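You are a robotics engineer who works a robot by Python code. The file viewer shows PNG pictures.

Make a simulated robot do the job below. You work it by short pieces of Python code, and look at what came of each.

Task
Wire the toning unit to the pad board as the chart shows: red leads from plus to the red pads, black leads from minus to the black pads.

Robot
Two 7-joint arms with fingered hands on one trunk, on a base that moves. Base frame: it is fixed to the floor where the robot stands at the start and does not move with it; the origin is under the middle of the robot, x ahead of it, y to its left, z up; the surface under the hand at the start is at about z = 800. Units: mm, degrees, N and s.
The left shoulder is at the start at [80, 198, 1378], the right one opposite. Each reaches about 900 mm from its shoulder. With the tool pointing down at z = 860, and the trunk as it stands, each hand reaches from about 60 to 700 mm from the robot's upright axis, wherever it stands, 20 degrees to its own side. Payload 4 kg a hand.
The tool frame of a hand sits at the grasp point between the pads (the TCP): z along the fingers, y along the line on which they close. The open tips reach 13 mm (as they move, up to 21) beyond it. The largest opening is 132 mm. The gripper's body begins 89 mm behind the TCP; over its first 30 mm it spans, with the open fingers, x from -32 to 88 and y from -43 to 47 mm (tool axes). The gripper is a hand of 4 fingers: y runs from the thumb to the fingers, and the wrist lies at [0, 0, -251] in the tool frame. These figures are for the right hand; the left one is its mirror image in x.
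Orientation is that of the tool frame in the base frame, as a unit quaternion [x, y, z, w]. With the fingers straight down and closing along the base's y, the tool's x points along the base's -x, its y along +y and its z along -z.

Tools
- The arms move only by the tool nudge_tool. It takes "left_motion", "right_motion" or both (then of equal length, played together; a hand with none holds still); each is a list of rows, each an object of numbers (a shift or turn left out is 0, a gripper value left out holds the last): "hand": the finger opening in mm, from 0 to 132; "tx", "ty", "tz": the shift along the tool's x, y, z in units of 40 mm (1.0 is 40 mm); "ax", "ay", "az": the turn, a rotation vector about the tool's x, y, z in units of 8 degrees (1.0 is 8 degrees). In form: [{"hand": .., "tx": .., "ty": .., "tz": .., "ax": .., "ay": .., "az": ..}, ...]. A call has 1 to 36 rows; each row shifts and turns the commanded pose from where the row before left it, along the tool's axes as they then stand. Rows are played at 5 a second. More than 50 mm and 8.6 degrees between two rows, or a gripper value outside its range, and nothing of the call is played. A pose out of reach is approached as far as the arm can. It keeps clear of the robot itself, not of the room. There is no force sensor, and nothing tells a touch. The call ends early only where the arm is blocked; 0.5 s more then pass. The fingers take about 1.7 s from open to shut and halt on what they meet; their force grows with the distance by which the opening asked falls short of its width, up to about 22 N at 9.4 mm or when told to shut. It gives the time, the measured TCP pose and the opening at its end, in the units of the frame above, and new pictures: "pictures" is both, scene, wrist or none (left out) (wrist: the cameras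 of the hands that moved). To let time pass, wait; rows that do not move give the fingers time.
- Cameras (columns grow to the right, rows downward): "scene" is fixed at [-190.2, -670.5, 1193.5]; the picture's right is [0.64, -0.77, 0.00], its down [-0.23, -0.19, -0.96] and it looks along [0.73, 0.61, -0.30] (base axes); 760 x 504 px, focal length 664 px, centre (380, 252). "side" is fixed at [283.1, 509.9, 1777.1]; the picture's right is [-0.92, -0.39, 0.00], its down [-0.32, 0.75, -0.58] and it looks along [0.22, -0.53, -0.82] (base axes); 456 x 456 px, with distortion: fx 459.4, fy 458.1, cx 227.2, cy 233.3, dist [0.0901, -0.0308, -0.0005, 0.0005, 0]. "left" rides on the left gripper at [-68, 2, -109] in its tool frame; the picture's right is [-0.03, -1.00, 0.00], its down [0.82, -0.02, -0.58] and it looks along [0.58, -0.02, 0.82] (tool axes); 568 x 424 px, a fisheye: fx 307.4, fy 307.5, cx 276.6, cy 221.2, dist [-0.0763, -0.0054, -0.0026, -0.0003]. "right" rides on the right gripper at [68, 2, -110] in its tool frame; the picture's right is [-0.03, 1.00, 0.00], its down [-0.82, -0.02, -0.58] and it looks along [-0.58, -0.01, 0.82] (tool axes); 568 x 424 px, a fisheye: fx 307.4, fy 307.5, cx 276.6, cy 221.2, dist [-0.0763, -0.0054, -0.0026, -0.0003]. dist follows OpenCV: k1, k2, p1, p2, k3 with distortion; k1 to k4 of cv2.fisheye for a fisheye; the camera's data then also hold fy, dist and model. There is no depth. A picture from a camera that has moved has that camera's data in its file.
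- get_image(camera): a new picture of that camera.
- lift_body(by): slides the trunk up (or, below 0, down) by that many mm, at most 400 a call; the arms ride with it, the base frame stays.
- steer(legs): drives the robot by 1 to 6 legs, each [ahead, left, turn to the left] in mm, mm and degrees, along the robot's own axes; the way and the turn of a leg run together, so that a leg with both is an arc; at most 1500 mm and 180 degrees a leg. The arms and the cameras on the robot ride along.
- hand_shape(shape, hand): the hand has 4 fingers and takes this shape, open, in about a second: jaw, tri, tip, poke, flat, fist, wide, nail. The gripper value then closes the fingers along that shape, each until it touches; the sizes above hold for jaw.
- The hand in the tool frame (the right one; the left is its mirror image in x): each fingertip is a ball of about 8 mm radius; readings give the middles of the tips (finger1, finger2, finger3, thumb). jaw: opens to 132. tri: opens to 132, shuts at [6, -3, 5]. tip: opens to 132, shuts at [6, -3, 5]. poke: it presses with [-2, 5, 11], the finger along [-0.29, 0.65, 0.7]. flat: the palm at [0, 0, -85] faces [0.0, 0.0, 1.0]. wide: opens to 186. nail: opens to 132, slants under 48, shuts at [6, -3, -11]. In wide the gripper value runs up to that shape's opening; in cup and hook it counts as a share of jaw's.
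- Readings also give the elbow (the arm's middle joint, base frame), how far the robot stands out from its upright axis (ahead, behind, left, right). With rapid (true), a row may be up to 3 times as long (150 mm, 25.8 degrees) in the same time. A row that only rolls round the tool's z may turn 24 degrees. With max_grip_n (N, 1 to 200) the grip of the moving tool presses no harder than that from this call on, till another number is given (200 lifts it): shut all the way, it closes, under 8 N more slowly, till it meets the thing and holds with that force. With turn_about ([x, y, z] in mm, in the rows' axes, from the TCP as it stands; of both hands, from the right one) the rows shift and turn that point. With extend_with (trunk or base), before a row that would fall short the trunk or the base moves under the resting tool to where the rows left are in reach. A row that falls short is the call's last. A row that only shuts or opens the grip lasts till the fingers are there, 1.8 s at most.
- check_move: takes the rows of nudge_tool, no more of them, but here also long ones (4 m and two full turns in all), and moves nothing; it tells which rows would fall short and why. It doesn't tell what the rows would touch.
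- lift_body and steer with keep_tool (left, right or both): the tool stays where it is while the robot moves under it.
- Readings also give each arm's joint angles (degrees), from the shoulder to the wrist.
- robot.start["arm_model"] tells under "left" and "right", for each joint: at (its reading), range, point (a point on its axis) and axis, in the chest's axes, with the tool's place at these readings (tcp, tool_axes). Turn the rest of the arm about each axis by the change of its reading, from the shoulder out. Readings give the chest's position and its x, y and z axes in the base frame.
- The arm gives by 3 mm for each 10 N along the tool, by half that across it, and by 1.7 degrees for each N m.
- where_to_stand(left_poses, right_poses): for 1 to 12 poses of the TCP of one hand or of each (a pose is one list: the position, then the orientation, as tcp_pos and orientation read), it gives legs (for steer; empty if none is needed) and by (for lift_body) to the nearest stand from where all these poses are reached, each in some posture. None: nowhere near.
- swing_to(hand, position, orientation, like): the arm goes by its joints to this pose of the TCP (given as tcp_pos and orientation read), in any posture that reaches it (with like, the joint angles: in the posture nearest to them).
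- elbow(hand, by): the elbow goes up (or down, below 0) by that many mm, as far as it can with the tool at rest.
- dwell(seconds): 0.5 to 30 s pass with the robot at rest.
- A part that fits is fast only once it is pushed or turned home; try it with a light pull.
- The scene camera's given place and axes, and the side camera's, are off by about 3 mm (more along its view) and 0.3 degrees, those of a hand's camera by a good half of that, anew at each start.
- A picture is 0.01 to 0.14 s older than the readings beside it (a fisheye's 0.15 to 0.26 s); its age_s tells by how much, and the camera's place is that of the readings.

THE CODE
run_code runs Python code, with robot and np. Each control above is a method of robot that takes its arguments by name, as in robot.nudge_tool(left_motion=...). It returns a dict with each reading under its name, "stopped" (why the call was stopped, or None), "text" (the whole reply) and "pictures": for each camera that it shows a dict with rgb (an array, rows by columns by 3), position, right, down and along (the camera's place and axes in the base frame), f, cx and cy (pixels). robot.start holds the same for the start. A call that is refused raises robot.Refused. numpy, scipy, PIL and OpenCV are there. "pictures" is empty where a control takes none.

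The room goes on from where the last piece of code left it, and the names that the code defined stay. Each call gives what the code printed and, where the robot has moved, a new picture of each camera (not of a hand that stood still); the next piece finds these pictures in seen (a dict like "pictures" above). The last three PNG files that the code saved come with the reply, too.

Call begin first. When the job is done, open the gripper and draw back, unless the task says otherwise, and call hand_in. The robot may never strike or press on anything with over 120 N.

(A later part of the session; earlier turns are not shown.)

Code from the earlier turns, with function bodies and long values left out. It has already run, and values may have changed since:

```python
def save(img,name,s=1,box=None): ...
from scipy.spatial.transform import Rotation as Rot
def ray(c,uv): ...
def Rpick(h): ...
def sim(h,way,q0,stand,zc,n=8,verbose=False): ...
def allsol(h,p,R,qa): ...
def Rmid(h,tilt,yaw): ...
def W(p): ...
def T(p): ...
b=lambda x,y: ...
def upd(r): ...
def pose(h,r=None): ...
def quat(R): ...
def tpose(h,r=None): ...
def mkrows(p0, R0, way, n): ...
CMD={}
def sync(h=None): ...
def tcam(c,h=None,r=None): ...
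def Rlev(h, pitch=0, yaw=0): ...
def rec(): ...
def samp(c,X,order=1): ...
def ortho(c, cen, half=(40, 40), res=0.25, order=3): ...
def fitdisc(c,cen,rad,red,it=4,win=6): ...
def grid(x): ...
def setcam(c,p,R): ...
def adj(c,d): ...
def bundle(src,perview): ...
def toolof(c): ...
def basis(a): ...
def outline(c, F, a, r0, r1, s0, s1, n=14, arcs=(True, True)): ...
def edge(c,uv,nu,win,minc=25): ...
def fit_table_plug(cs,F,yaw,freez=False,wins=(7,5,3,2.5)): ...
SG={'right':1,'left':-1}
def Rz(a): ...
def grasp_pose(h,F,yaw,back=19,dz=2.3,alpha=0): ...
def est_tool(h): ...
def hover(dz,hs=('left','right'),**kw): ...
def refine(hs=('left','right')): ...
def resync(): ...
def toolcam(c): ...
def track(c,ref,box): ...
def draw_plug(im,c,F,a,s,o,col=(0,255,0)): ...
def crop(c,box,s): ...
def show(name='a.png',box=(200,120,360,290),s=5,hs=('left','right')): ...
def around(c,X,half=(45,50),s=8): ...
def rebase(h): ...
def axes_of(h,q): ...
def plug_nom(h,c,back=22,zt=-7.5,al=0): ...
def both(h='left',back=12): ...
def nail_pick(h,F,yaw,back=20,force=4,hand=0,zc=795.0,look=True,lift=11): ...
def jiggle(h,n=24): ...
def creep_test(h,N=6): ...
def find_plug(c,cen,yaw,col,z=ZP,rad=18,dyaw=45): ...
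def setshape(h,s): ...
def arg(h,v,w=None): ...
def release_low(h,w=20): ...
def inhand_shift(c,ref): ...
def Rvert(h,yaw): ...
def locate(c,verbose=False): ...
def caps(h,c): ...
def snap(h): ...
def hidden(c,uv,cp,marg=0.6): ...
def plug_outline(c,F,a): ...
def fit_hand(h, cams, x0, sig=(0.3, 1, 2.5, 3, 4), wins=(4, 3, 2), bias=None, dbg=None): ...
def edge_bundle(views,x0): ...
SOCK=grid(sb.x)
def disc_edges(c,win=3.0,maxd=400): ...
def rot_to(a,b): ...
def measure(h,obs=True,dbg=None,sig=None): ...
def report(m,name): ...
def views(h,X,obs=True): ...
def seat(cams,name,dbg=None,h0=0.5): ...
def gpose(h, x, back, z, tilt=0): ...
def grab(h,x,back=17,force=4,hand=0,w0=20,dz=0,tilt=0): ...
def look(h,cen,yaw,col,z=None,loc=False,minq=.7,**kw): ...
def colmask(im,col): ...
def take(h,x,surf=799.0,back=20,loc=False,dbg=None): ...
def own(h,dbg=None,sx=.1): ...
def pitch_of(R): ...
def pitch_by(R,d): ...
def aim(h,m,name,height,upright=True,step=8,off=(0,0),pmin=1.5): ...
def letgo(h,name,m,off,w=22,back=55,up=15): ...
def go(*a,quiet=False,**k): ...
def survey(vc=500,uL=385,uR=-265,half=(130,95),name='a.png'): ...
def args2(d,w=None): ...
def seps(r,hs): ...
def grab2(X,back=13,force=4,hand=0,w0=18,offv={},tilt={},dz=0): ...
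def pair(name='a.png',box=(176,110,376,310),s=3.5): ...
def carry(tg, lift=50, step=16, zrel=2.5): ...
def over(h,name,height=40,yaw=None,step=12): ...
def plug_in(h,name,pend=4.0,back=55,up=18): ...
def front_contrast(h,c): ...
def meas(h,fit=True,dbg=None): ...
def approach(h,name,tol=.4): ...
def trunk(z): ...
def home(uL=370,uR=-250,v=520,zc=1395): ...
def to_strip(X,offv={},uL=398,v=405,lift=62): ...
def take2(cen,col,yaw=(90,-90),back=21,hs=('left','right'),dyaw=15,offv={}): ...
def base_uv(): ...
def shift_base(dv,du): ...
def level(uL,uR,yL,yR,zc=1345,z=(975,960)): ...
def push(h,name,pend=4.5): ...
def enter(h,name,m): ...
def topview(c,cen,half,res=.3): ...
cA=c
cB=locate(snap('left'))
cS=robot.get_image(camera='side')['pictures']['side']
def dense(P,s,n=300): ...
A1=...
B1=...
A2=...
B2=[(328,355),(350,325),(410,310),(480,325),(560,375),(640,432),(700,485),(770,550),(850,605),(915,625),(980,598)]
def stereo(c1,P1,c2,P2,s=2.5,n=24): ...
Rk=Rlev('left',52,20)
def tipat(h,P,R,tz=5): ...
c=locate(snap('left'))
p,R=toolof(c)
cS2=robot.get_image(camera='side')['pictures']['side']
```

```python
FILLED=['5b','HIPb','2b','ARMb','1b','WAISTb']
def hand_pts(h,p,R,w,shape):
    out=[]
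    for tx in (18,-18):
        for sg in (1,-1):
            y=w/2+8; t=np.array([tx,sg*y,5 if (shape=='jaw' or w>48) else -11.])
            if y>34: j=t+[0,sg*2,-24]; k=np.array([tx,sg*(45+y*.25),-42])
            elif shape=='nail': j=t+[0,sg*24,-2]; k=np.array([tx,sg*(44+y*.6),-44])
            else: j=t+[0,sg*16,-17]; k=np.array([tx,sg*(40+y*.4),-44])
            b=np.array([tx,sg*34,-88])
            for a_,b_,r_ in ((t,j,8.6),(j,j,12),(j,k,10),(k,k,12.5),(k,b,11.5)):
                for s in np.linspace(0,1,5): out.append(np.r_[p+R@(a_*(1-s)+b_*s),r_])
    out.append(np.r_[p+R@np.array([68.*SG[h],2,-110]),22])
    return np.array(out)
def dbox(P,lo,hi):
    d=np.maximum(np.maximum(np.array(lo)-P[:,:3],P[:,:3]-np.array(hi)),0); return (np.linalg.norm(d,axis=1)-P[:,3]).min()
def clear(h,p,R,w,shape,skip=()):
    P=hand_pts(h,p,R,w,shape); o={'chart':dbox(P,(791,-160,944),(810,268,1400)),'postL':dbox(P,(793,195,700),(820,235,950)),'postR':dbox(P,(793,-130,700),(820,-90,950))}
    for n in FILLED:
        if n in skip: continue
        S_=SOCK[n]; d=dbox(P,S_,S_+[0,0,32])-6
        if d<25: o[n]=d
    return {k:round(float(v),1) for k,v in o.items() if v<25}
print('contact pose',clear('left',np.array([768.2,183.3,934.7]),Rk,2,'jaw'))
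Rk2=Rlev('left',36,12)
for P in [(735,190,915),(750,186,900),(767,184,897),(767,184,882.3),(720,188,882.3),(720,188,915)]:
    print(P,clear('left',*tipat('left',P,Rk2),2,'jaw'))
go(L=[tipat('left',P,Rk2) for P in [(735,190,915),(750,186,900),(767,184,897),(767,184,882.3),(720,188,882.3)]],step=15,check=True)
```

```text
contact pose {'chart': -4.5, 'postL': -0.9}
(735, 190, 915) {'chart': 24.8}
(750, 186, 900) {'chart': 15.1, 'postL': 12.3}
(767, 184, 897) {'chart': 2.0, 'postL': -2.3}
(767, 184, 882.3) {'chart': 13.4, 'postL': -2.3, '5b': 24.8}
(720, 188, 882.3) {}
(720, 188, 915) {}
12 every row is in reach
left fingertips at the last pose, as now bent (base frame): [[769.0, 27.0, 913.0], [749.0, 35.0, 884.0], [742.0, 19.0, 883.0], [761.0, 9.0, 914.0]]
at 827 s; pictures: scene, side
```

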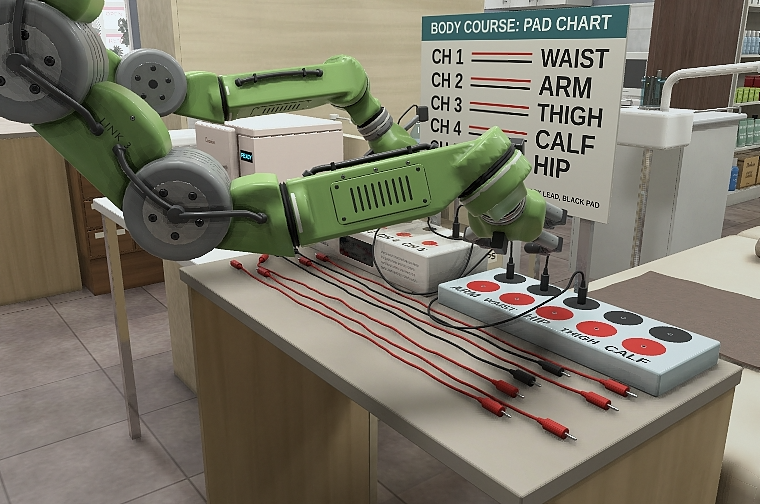

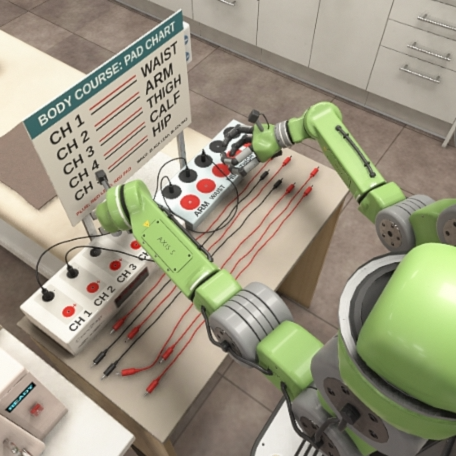

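```python
for P in [(735,185,915),(745,178,897),(761,176,893),(761,176,882.3),(720,182,882.3)]:
    print(P,clear('left',*tipat('left',P,Rk2),2,'jaw'))
go(L=[tipat('left',P,Rk2) for P in [(735,185,915),(745,178,897)]],step=8,astep=3,hold=2)
def fixcmd(h):
    c=locate(snap(h)); p,R=toolof(c); d=p-CMD[h][0]; print('fix',h,d,np.degrees(Rot.from_matrix(R@CMD[h][1].T).as_rotvec()),c['nedge'])
    if c['nedge']>=60 and np.linalg.norm(d)<6: CMD[h]=(p,R)
    return c
fixcmd('left')
go(L=tipat('left',(761,176,893),Rk2),step=5,hold=2)
c=fixcmd('left'); print(c['tips']); save(c['rgb'],'a.png',2.5)
```

```text
(735, 185, 915) {'chart': 24.8}
(745, 178, 897) {'chart': 20.9, 'postL': 19.8}
(761, 176, 893) {'chart': 9.2, 'postL': 6.8, '5b': 18.9}
(761, 176, 882.3) {'chart': 16.6, 'postL': 6.8, '5b': 17.4}
(720, 182, 882.3) {}
left at [751.9 176.8 915.6] err [0.5 0.2 1.1] [-0.1  0.3  0.2] w 2.0 q [-17, -4, 57, 36, 4, -41, 109] zc 1346.3
fix left [ 1.61 -0.21  0.91] [-0.15  0.3   0.08] 470
left at [768.8 174.1 911.4] err [ 1.4 -0.5  0.9] [ 0.  -0.4  0.3] w 2.0 q [-16, 0, 54, 34, 3, -38, 108] zc 1346.3
fix left [0.75 0.09 0.74] [-0.04 -0.36  0.08] 388
[[-18.3, 10.0, 5.8], [17.9, 9.3, 5.1], [18.8, -8.9, 5.6], [-19.2, -9.5, 5.1]]
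at 831 s; pictures: scene, left, side, a.png
```

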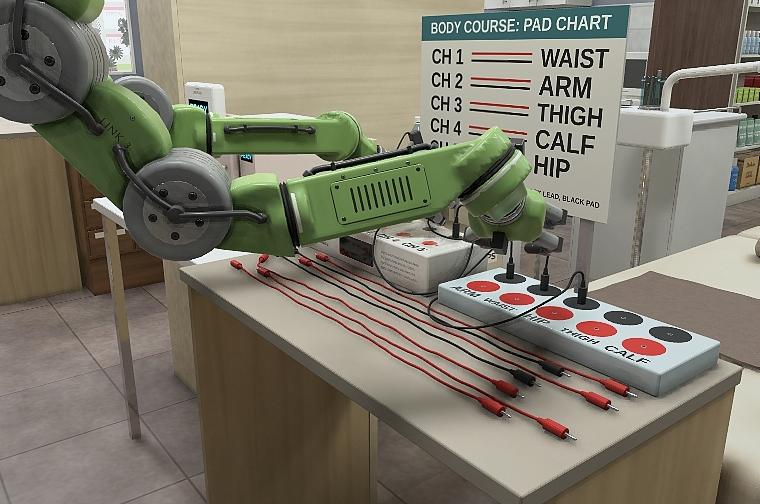

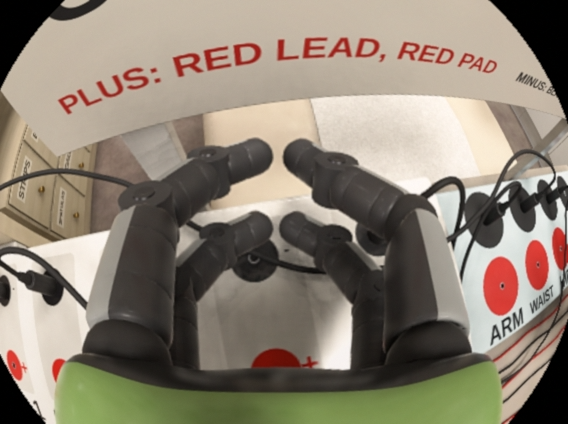

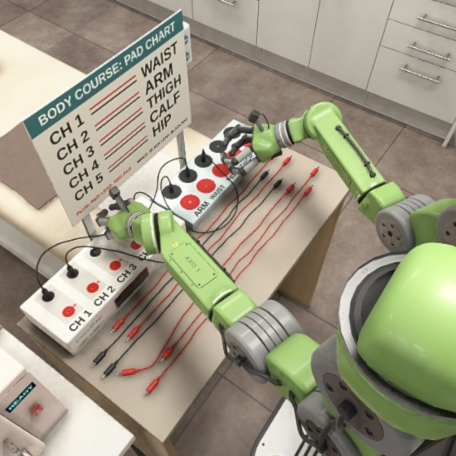

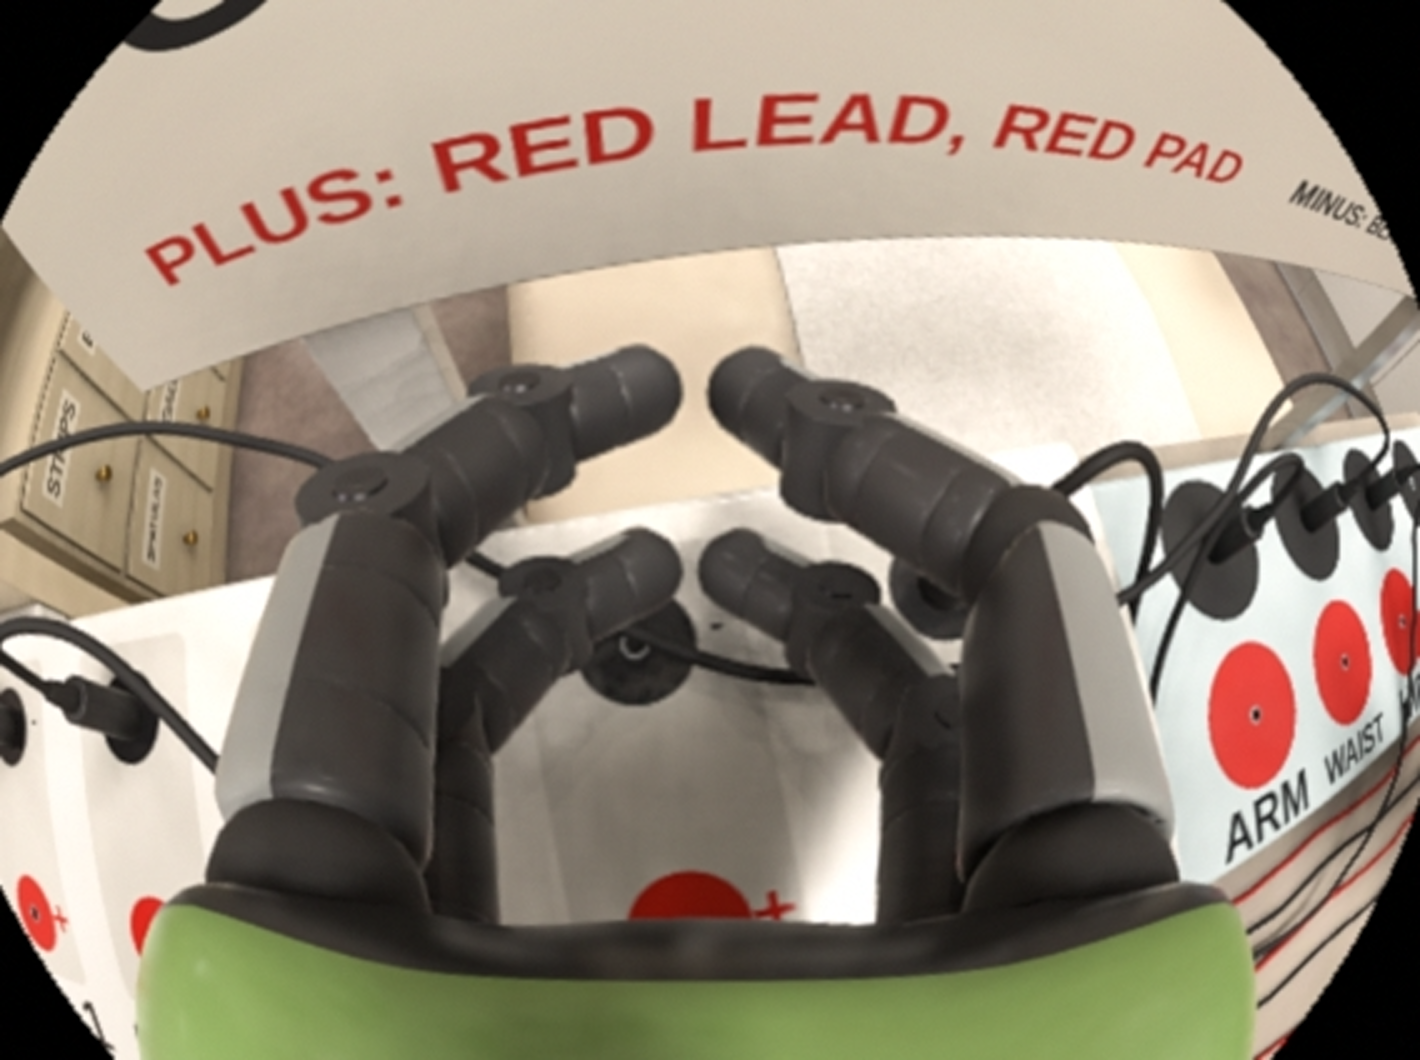

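```python
go(L=tipat('left',(764,176,882.6),Rk2),step=3,hold=2)
c=locate(snap('left')); print(toolof(c)[0]-CMD['left'][0],c['tips']); i0=crop(c,(170,170,390,370),3)
go(L=tipat('left',(742,180,882.6),Rk2),step=4,hold=1)
c=locate(snap('left')); print(toolof(c)[0]-CMD['left'][0],c['tips']); i1=crop(c,(170,170,390,370),3)
save(np.hstack([i0,i1]),'a.png')
```

```text
left at [769.3 175.1 902.2] err [-1.   0.4  2.1] [ 0.2 -0.2  0.1] w 2.8 q [-16, 2, 52, 32, 2, -37, 108] zc 1347.5
[ 0.42 -0.52  1.95] [[-18.3, 10.0, 5.8], [17.9, 9.3, 5.1], [18.0, -8.4, 5.2], [-19.2, -9.5, 5.1]]
left at [750.1 178.8 902.8] err [1.7 0.1 2.7] [ 0.1 -0.3  0.1] w 3.1 q [-17, -4, 55, 36, 2, -38, 109] zc 1347.5
[ 1.57 -0.82  2.23] [[-18.3, 10.0, 5.8], [18.7, 10.5, 4.4], [17.4, -10.5, 5.3], [-19.2, -9.5, 5.1]]
at 834 s; pictures: scene, left, side, a.png
```

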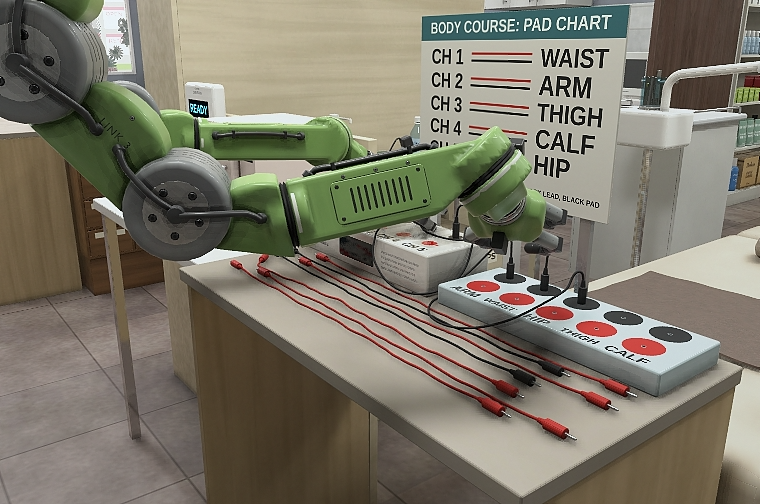

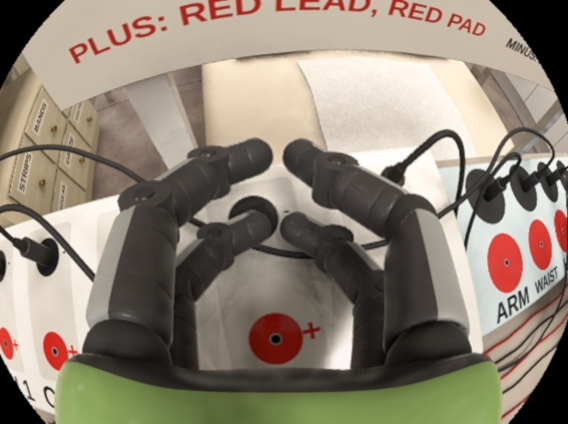

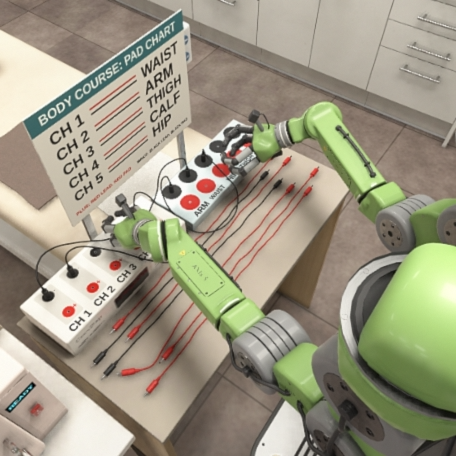

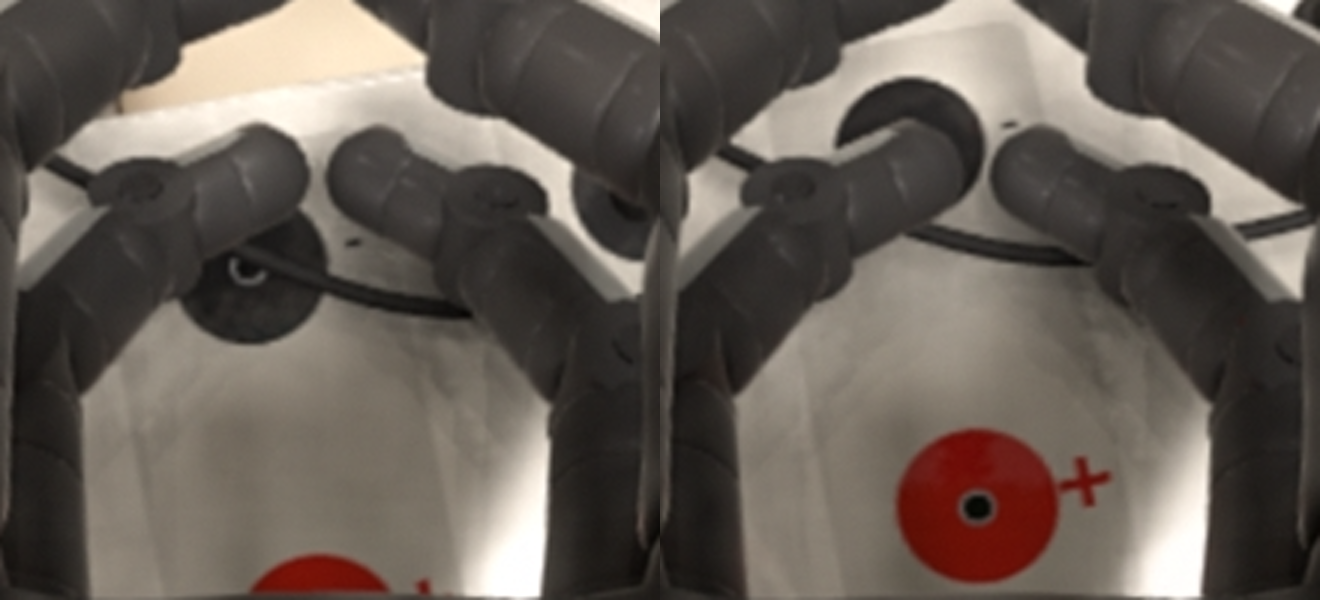

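```python
go(L=tipat('left',(728,183,883.4),Rk2),step=4,hold=2)
go(L=[tipat('left',(731,183,900),Rk2),tipat('left',(700,190,935),Rk2)],step=8,hold=2)
c=locate(snap('left')); save(c['rgb'],'a.png',2); save(topview(c,np.array([735,200,873.6]),(60,130),.3),'b.png')
```

```text
left at [734.6 181.8 900.8] err [ 0.2  0.2 -0.1] [ 0.3 -0.2  0. ] w 2.5 q [-17, -9, 58, 39, 3, -40, 109] zc 1347.5
left at [706.8 189.4 952.8] err [0.4 0.7 0.3] [ 0.2 -0.   0.1] w 2.9 q [-17, -20, 69, 47, 6, -49, 111] zc 1347.4
at 838 s; pictures: scene, left, side, a.png, b.png
```

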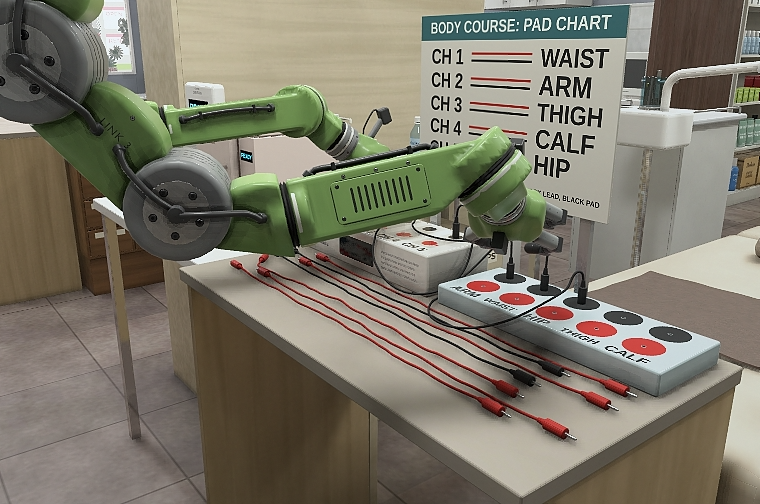

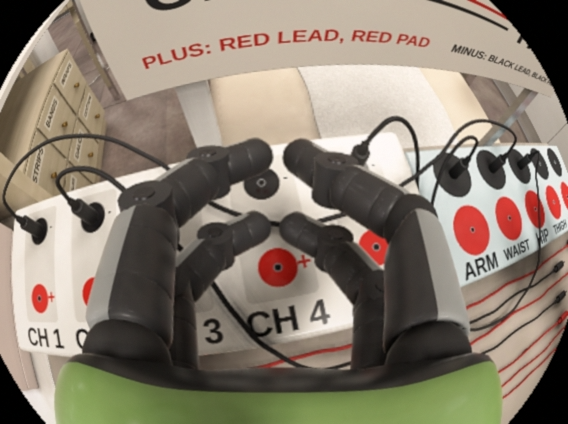

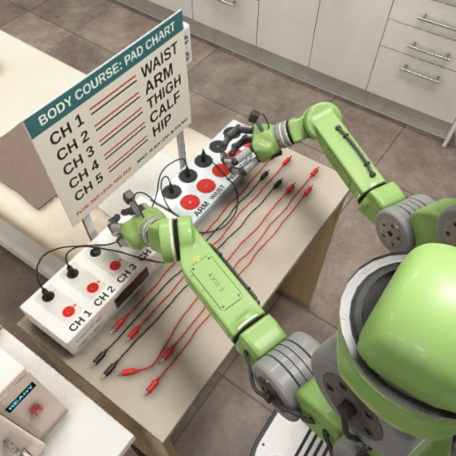

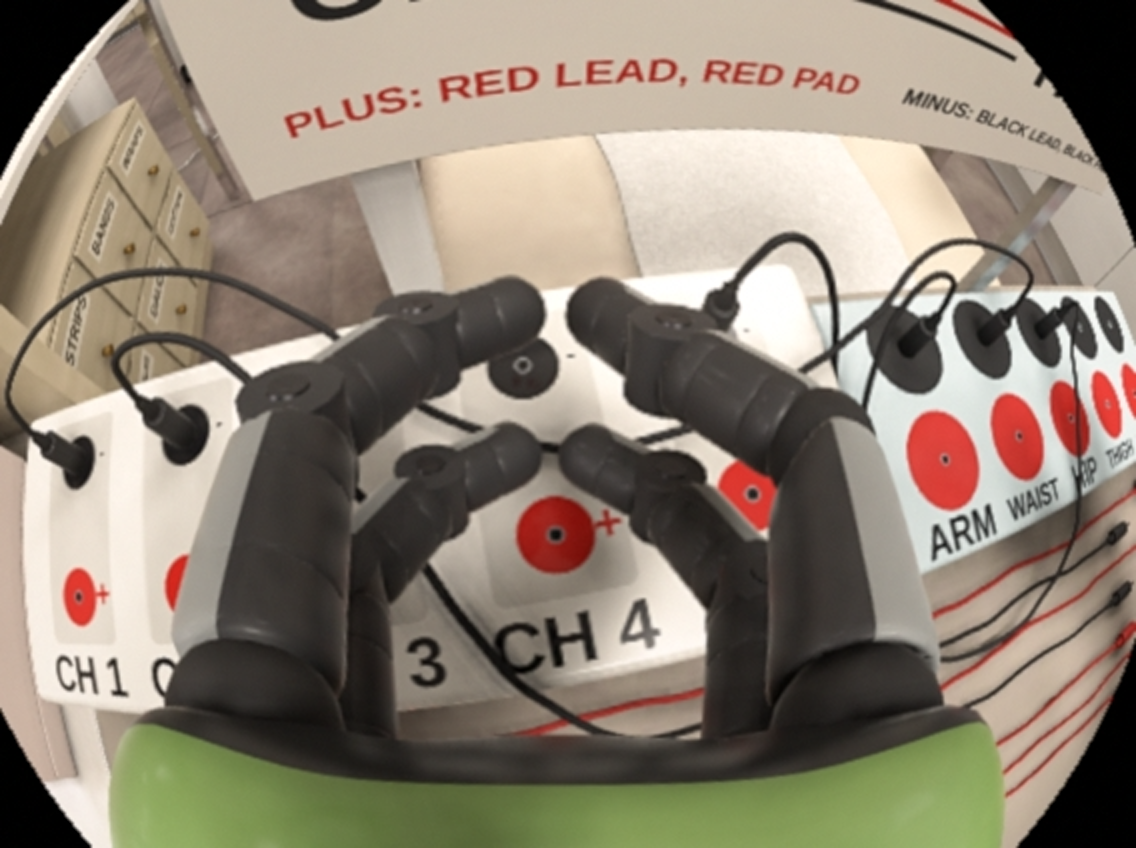

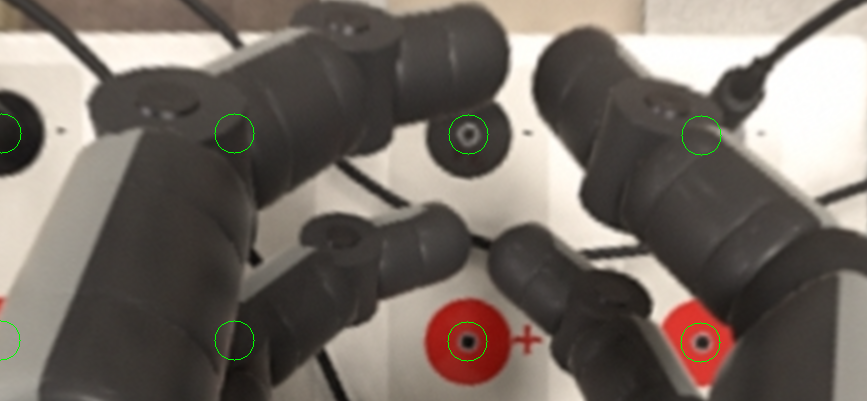

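```python
go(L=((640,300,985),Rlev('left',30,28)),R=((630,-110,955),Rlev('right',30,34)),step=18,astep=4,hold=1)
shift_base(-23,-100)
home(385,-250,545)
cs=survey(545,385,-265,(110,95))
```

```text
left at [638.9 300.5 984.8] err [-1.1  0.5 -0.2] [0.2 0.1 0.2] w 2.9 q [10, -39, 72, 66, 58, -63, 59] zc 1347.4
right at [ 630.7 -110.2  955.1] err [ 0.7 -0.2  0.1] [ 0.2  0.2 -0. ] w 21.5 q [30, -15, 44, 73, 80, -88, 50] zc 1347.4
base [23.2  50.11] -12.7
at 853 s; pictures: scene, right, left, side, a.png
```

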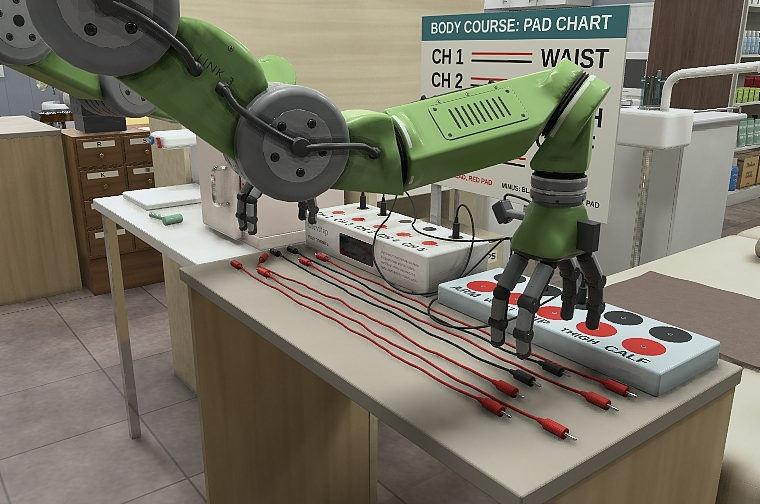

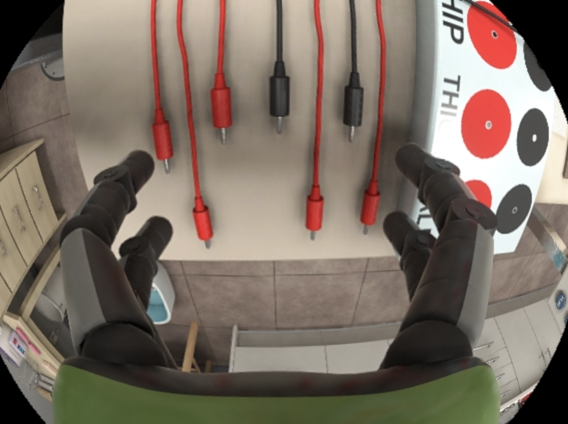

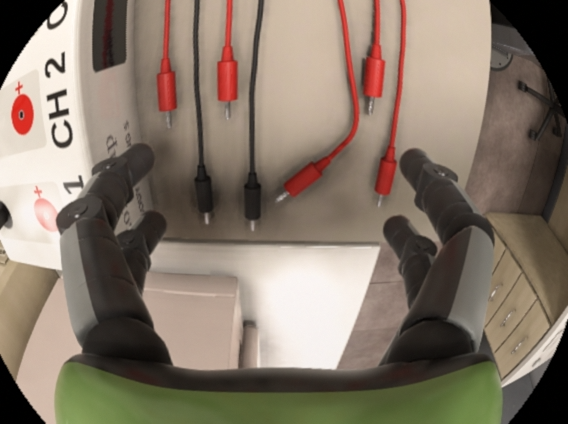

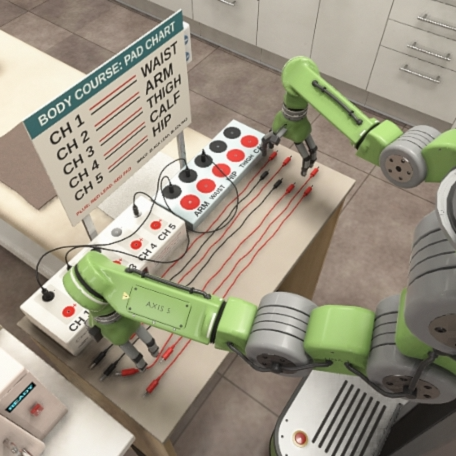

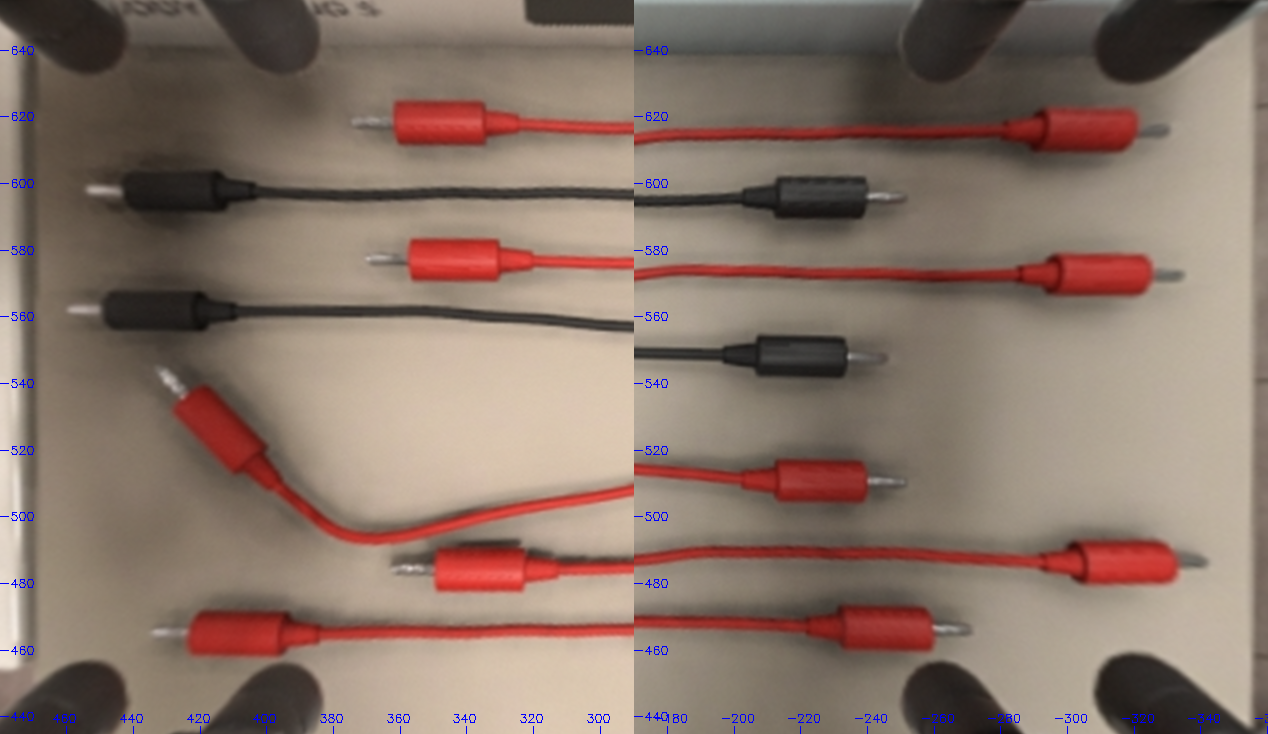

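```python
go(L=((562,423,868),Rpick('left')),R=((548,-213,868),Rpick('right')),wl=80,wr=80,step=14,hold=4,quiet=True)
X={'left':look('left',np.array([562.,433]),90,'b',rad=6,dyaw=9),'right':look('right',np.array([548.,-221]),-90,'b',rad=6,dyaw=9)}
offv={'left':2.3,'right':-1}
grab2(X,back={'left':10,'right':11},offv=offv); pair()
```

```text
left plug [562.52 446.31 805.    89.36] True 1.0 0.35 d [ 1.06 -1.07 -1.05]
right plug [ 547.95 -232.93  805.    -91.51] True 0.8 0.24 d [0.31 0.86 1.72]
z before {'left': np.float64(0.9), 'right': np.float64(0.8)} after {'left': np.float64(1.6), 'right': np.float64(2.3)} A,B {'left': (23.9, 12.9), 'right': (23.6, 12.6)}
at 862 s; pictures: scene, right, left, side, a.png
```

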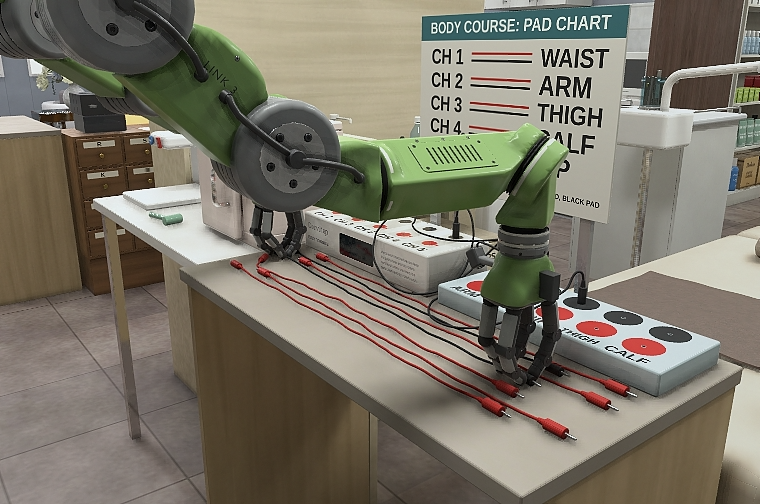

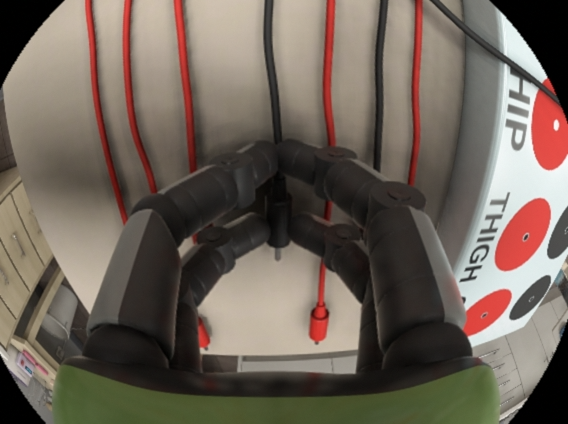

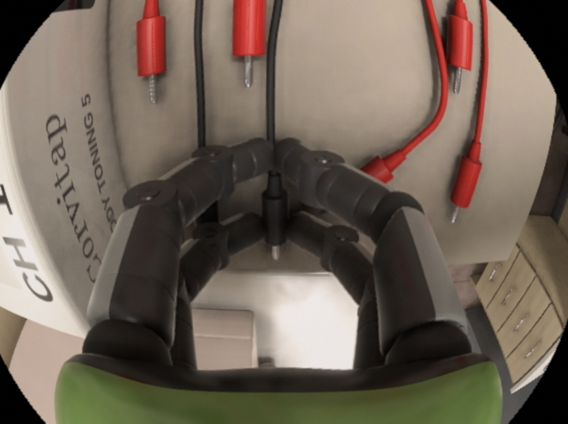

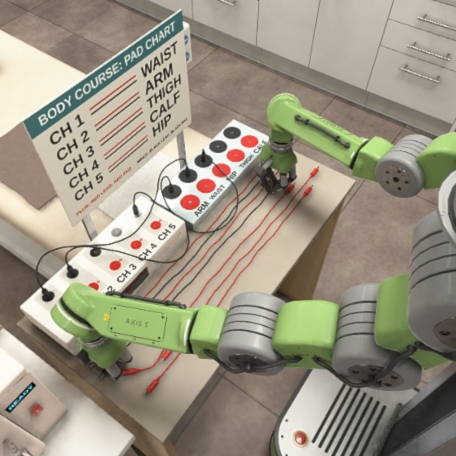

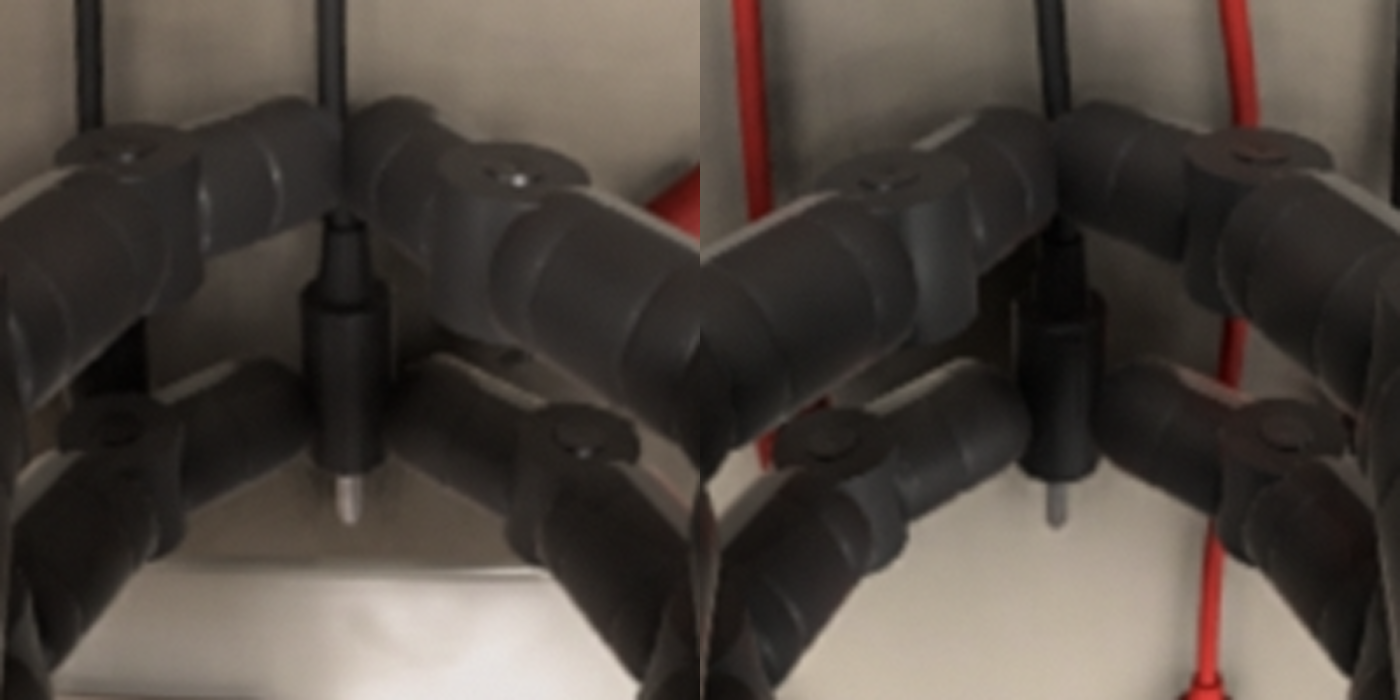

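```python
cen=to_strip(X,offv); print(cen)
take2(cen,'b'); pair()
```

```text
carried {'left': (23.9, 12.9), 'right': (23.6, 12.6)}
{'left': (405, np.float64(385.0)), 'right': (405, np.float64(-268.24260963367533))}
left plug [404.37 397.98 805.    90.99] True 1.0 0.43 d [-1.2   0.33  0.95]
right plug [ 407.13 -282.23  805.    -90.16] True 0.88 0.22 d [ 0.67 -1.15 -0.67]
z before {'left': np.float64(1.6), 'right': np.float64(1.6)} after {'left': np.float64(1.2), 'right': np.float64(1.6)} A,B {'left': (24.1, 14.1), 'right': (22.8, 15.1)}
left in hand [38.37  0.26 -8.41 -0.78  0.01] [21]
right in hand [-38.06   1.31  -8.38   3.13   0.19] [24]
left in hand [38.36  0.43 -7.93 -0.49  3.83] [33] pinch z -9.3
right in hand [-38.04   1.25  -7.17   3.23   3.51] [32] pinch z -8.4
at 881 s; pictures: scene, right, left, side, b.png, a.png
```

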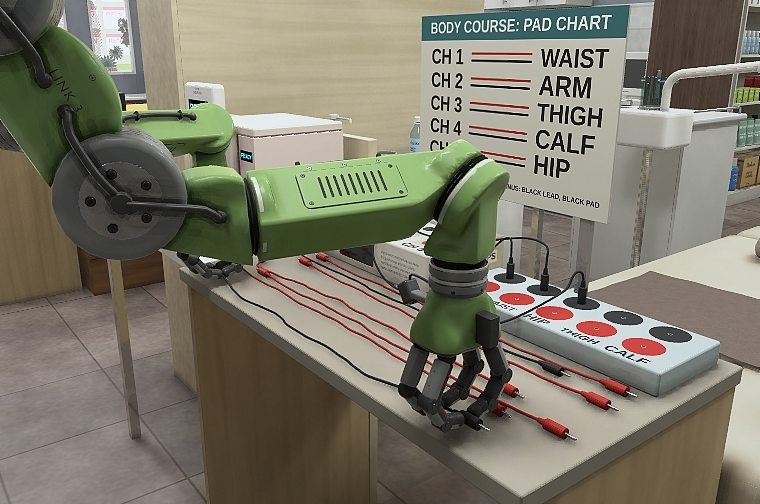

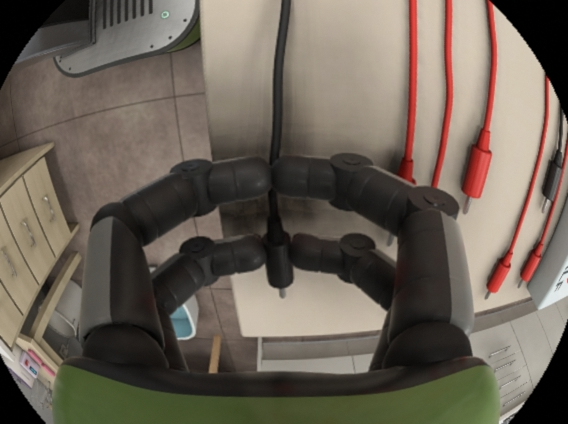

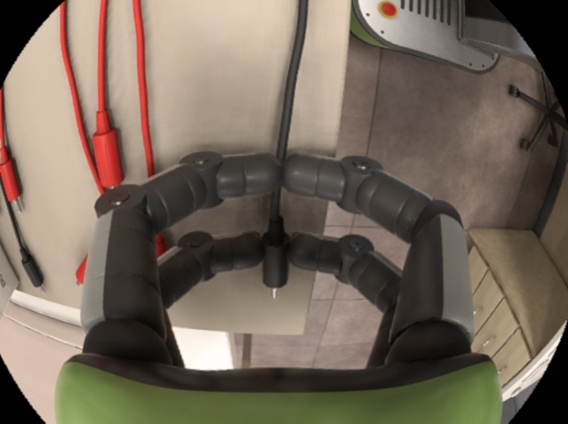

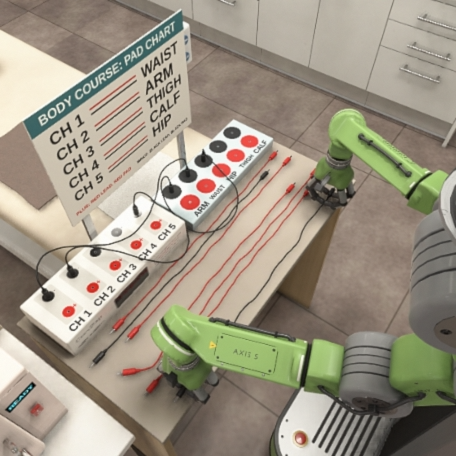

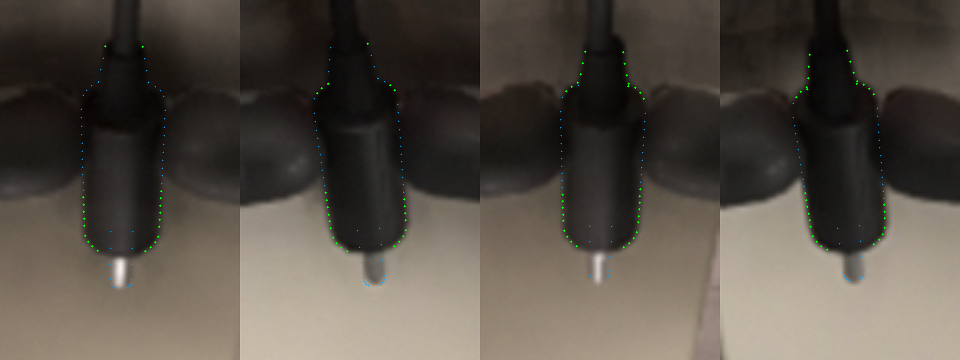

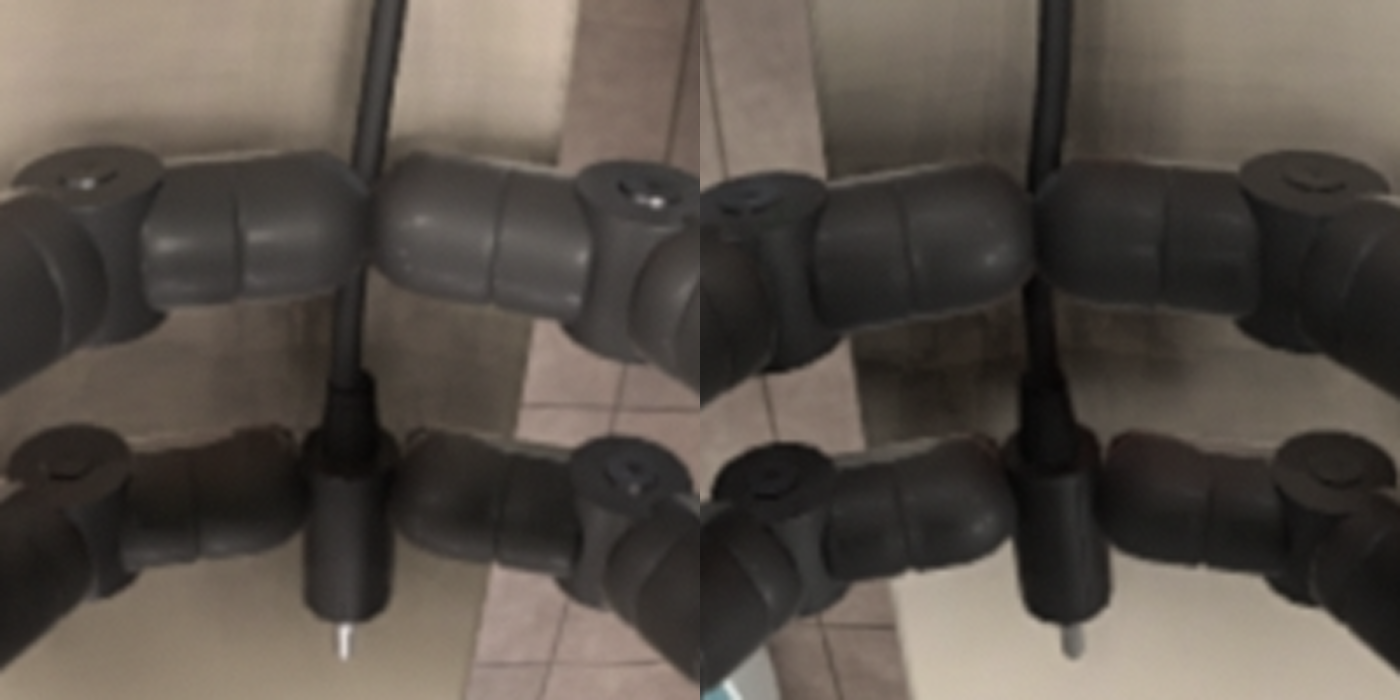

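```python
level(295,-170,14,14)
shift_base(22,-30)
dbg=[]; own('left',dbg); own('right',dbg); save(np.hstack(dbg),'b.png',.6)
print(CMD['left'][0],CMD['right'][0])
```

```text
left at [630.2 294.3 975.1] err [ 0.2 -0.7  0.1] [ 0.1 -0.1  0.3] w 2.5 q [20, -34, 56, 65, 91, -40, 16] zc 1347.0
right at [ 628.2 -168.9  961.4] err [-1.8  1.1  1.4] [ 0.3 -0.2  0.3] w 2.3 q [16, -25, 34, 80, 85, -36, 22] zc 1347.0
base [41.45 19.54] -12.5
left in hand [38.36  0.55 -6.98 -0.44  5.09] [34] pinch z -8.79
right in hand [-38.03   1.    -5.6    2.58   4.17] [28] pinch z -7.06
[652.33 264.56 974.87] [ 650.15 -199.3   960.31]
at 896 s; pictures: scene, right, left, side, b.png
```

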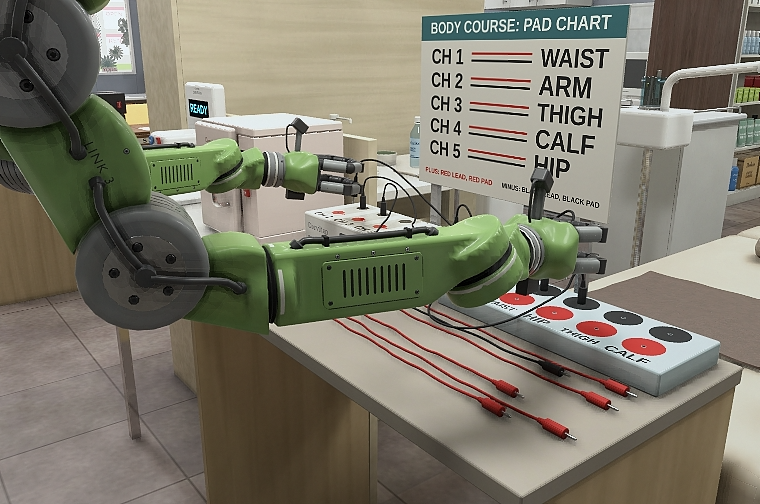

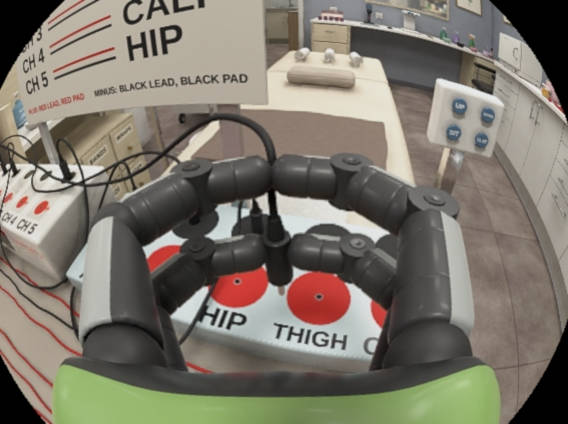

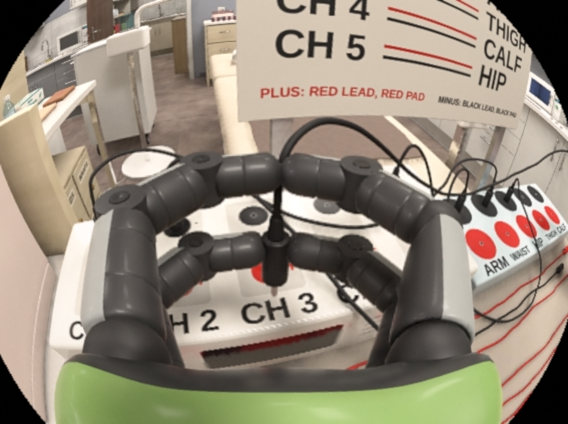

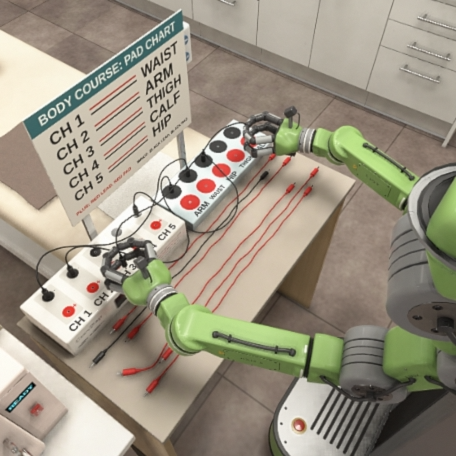

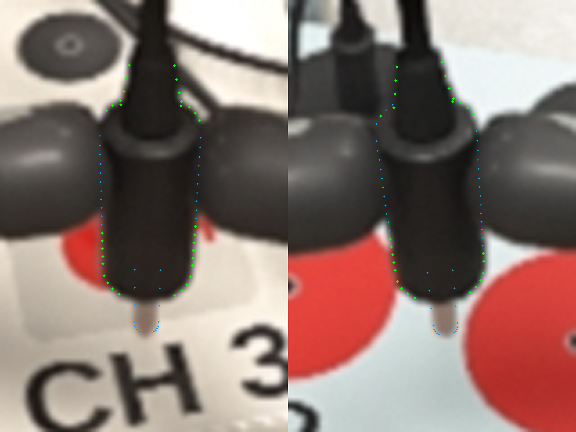

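```python
go(L=[((690,262,992),Rlev('left',5,10)),((757,259,990),Rlev('left',5,10))],R=[((680,-203,965),Rlev('right',5,10)),((735,-208,960),Rlev('right',5,10))],step=10,astep=3,hold=1)
own('left'); go(L=over('left','3b',35),step=8,hold=2)
c=locate(snap('left')); save(c['rgb'],'a.png',2.5); print(c['nedge'],clear('left',*CMD['left'],3,'nail'))
```

```text
left at [756.6 260.3 989. ] err [-0.4  1.3 -1. ] [ 0.  -0.2 -0. ] w 2.5 q [13, -12, 46, 52, 91, -26, 10] zc 1346.7
right at [ 734.9 -206.5  960.2] err [-0.1  1.5  0.2] [0.  0.2 0.1] w 2.3 q [12, -7, 26, 68, 89, -25, 12] zc 1346.7
left in hand [38.34  0.67 -6.66 -0.09  5.64] [33] pinch z -8.67
left at [764.3 259.1 959.6] err [-0.1  1.9  0.3] [ 0.  -0.2  0.1] w 2.5 q [12, -5, 35, 53, 100, -25, 0] zc 1346.7
164 {}
at 901 s; pictures: scene, right, left, side, a.png
```

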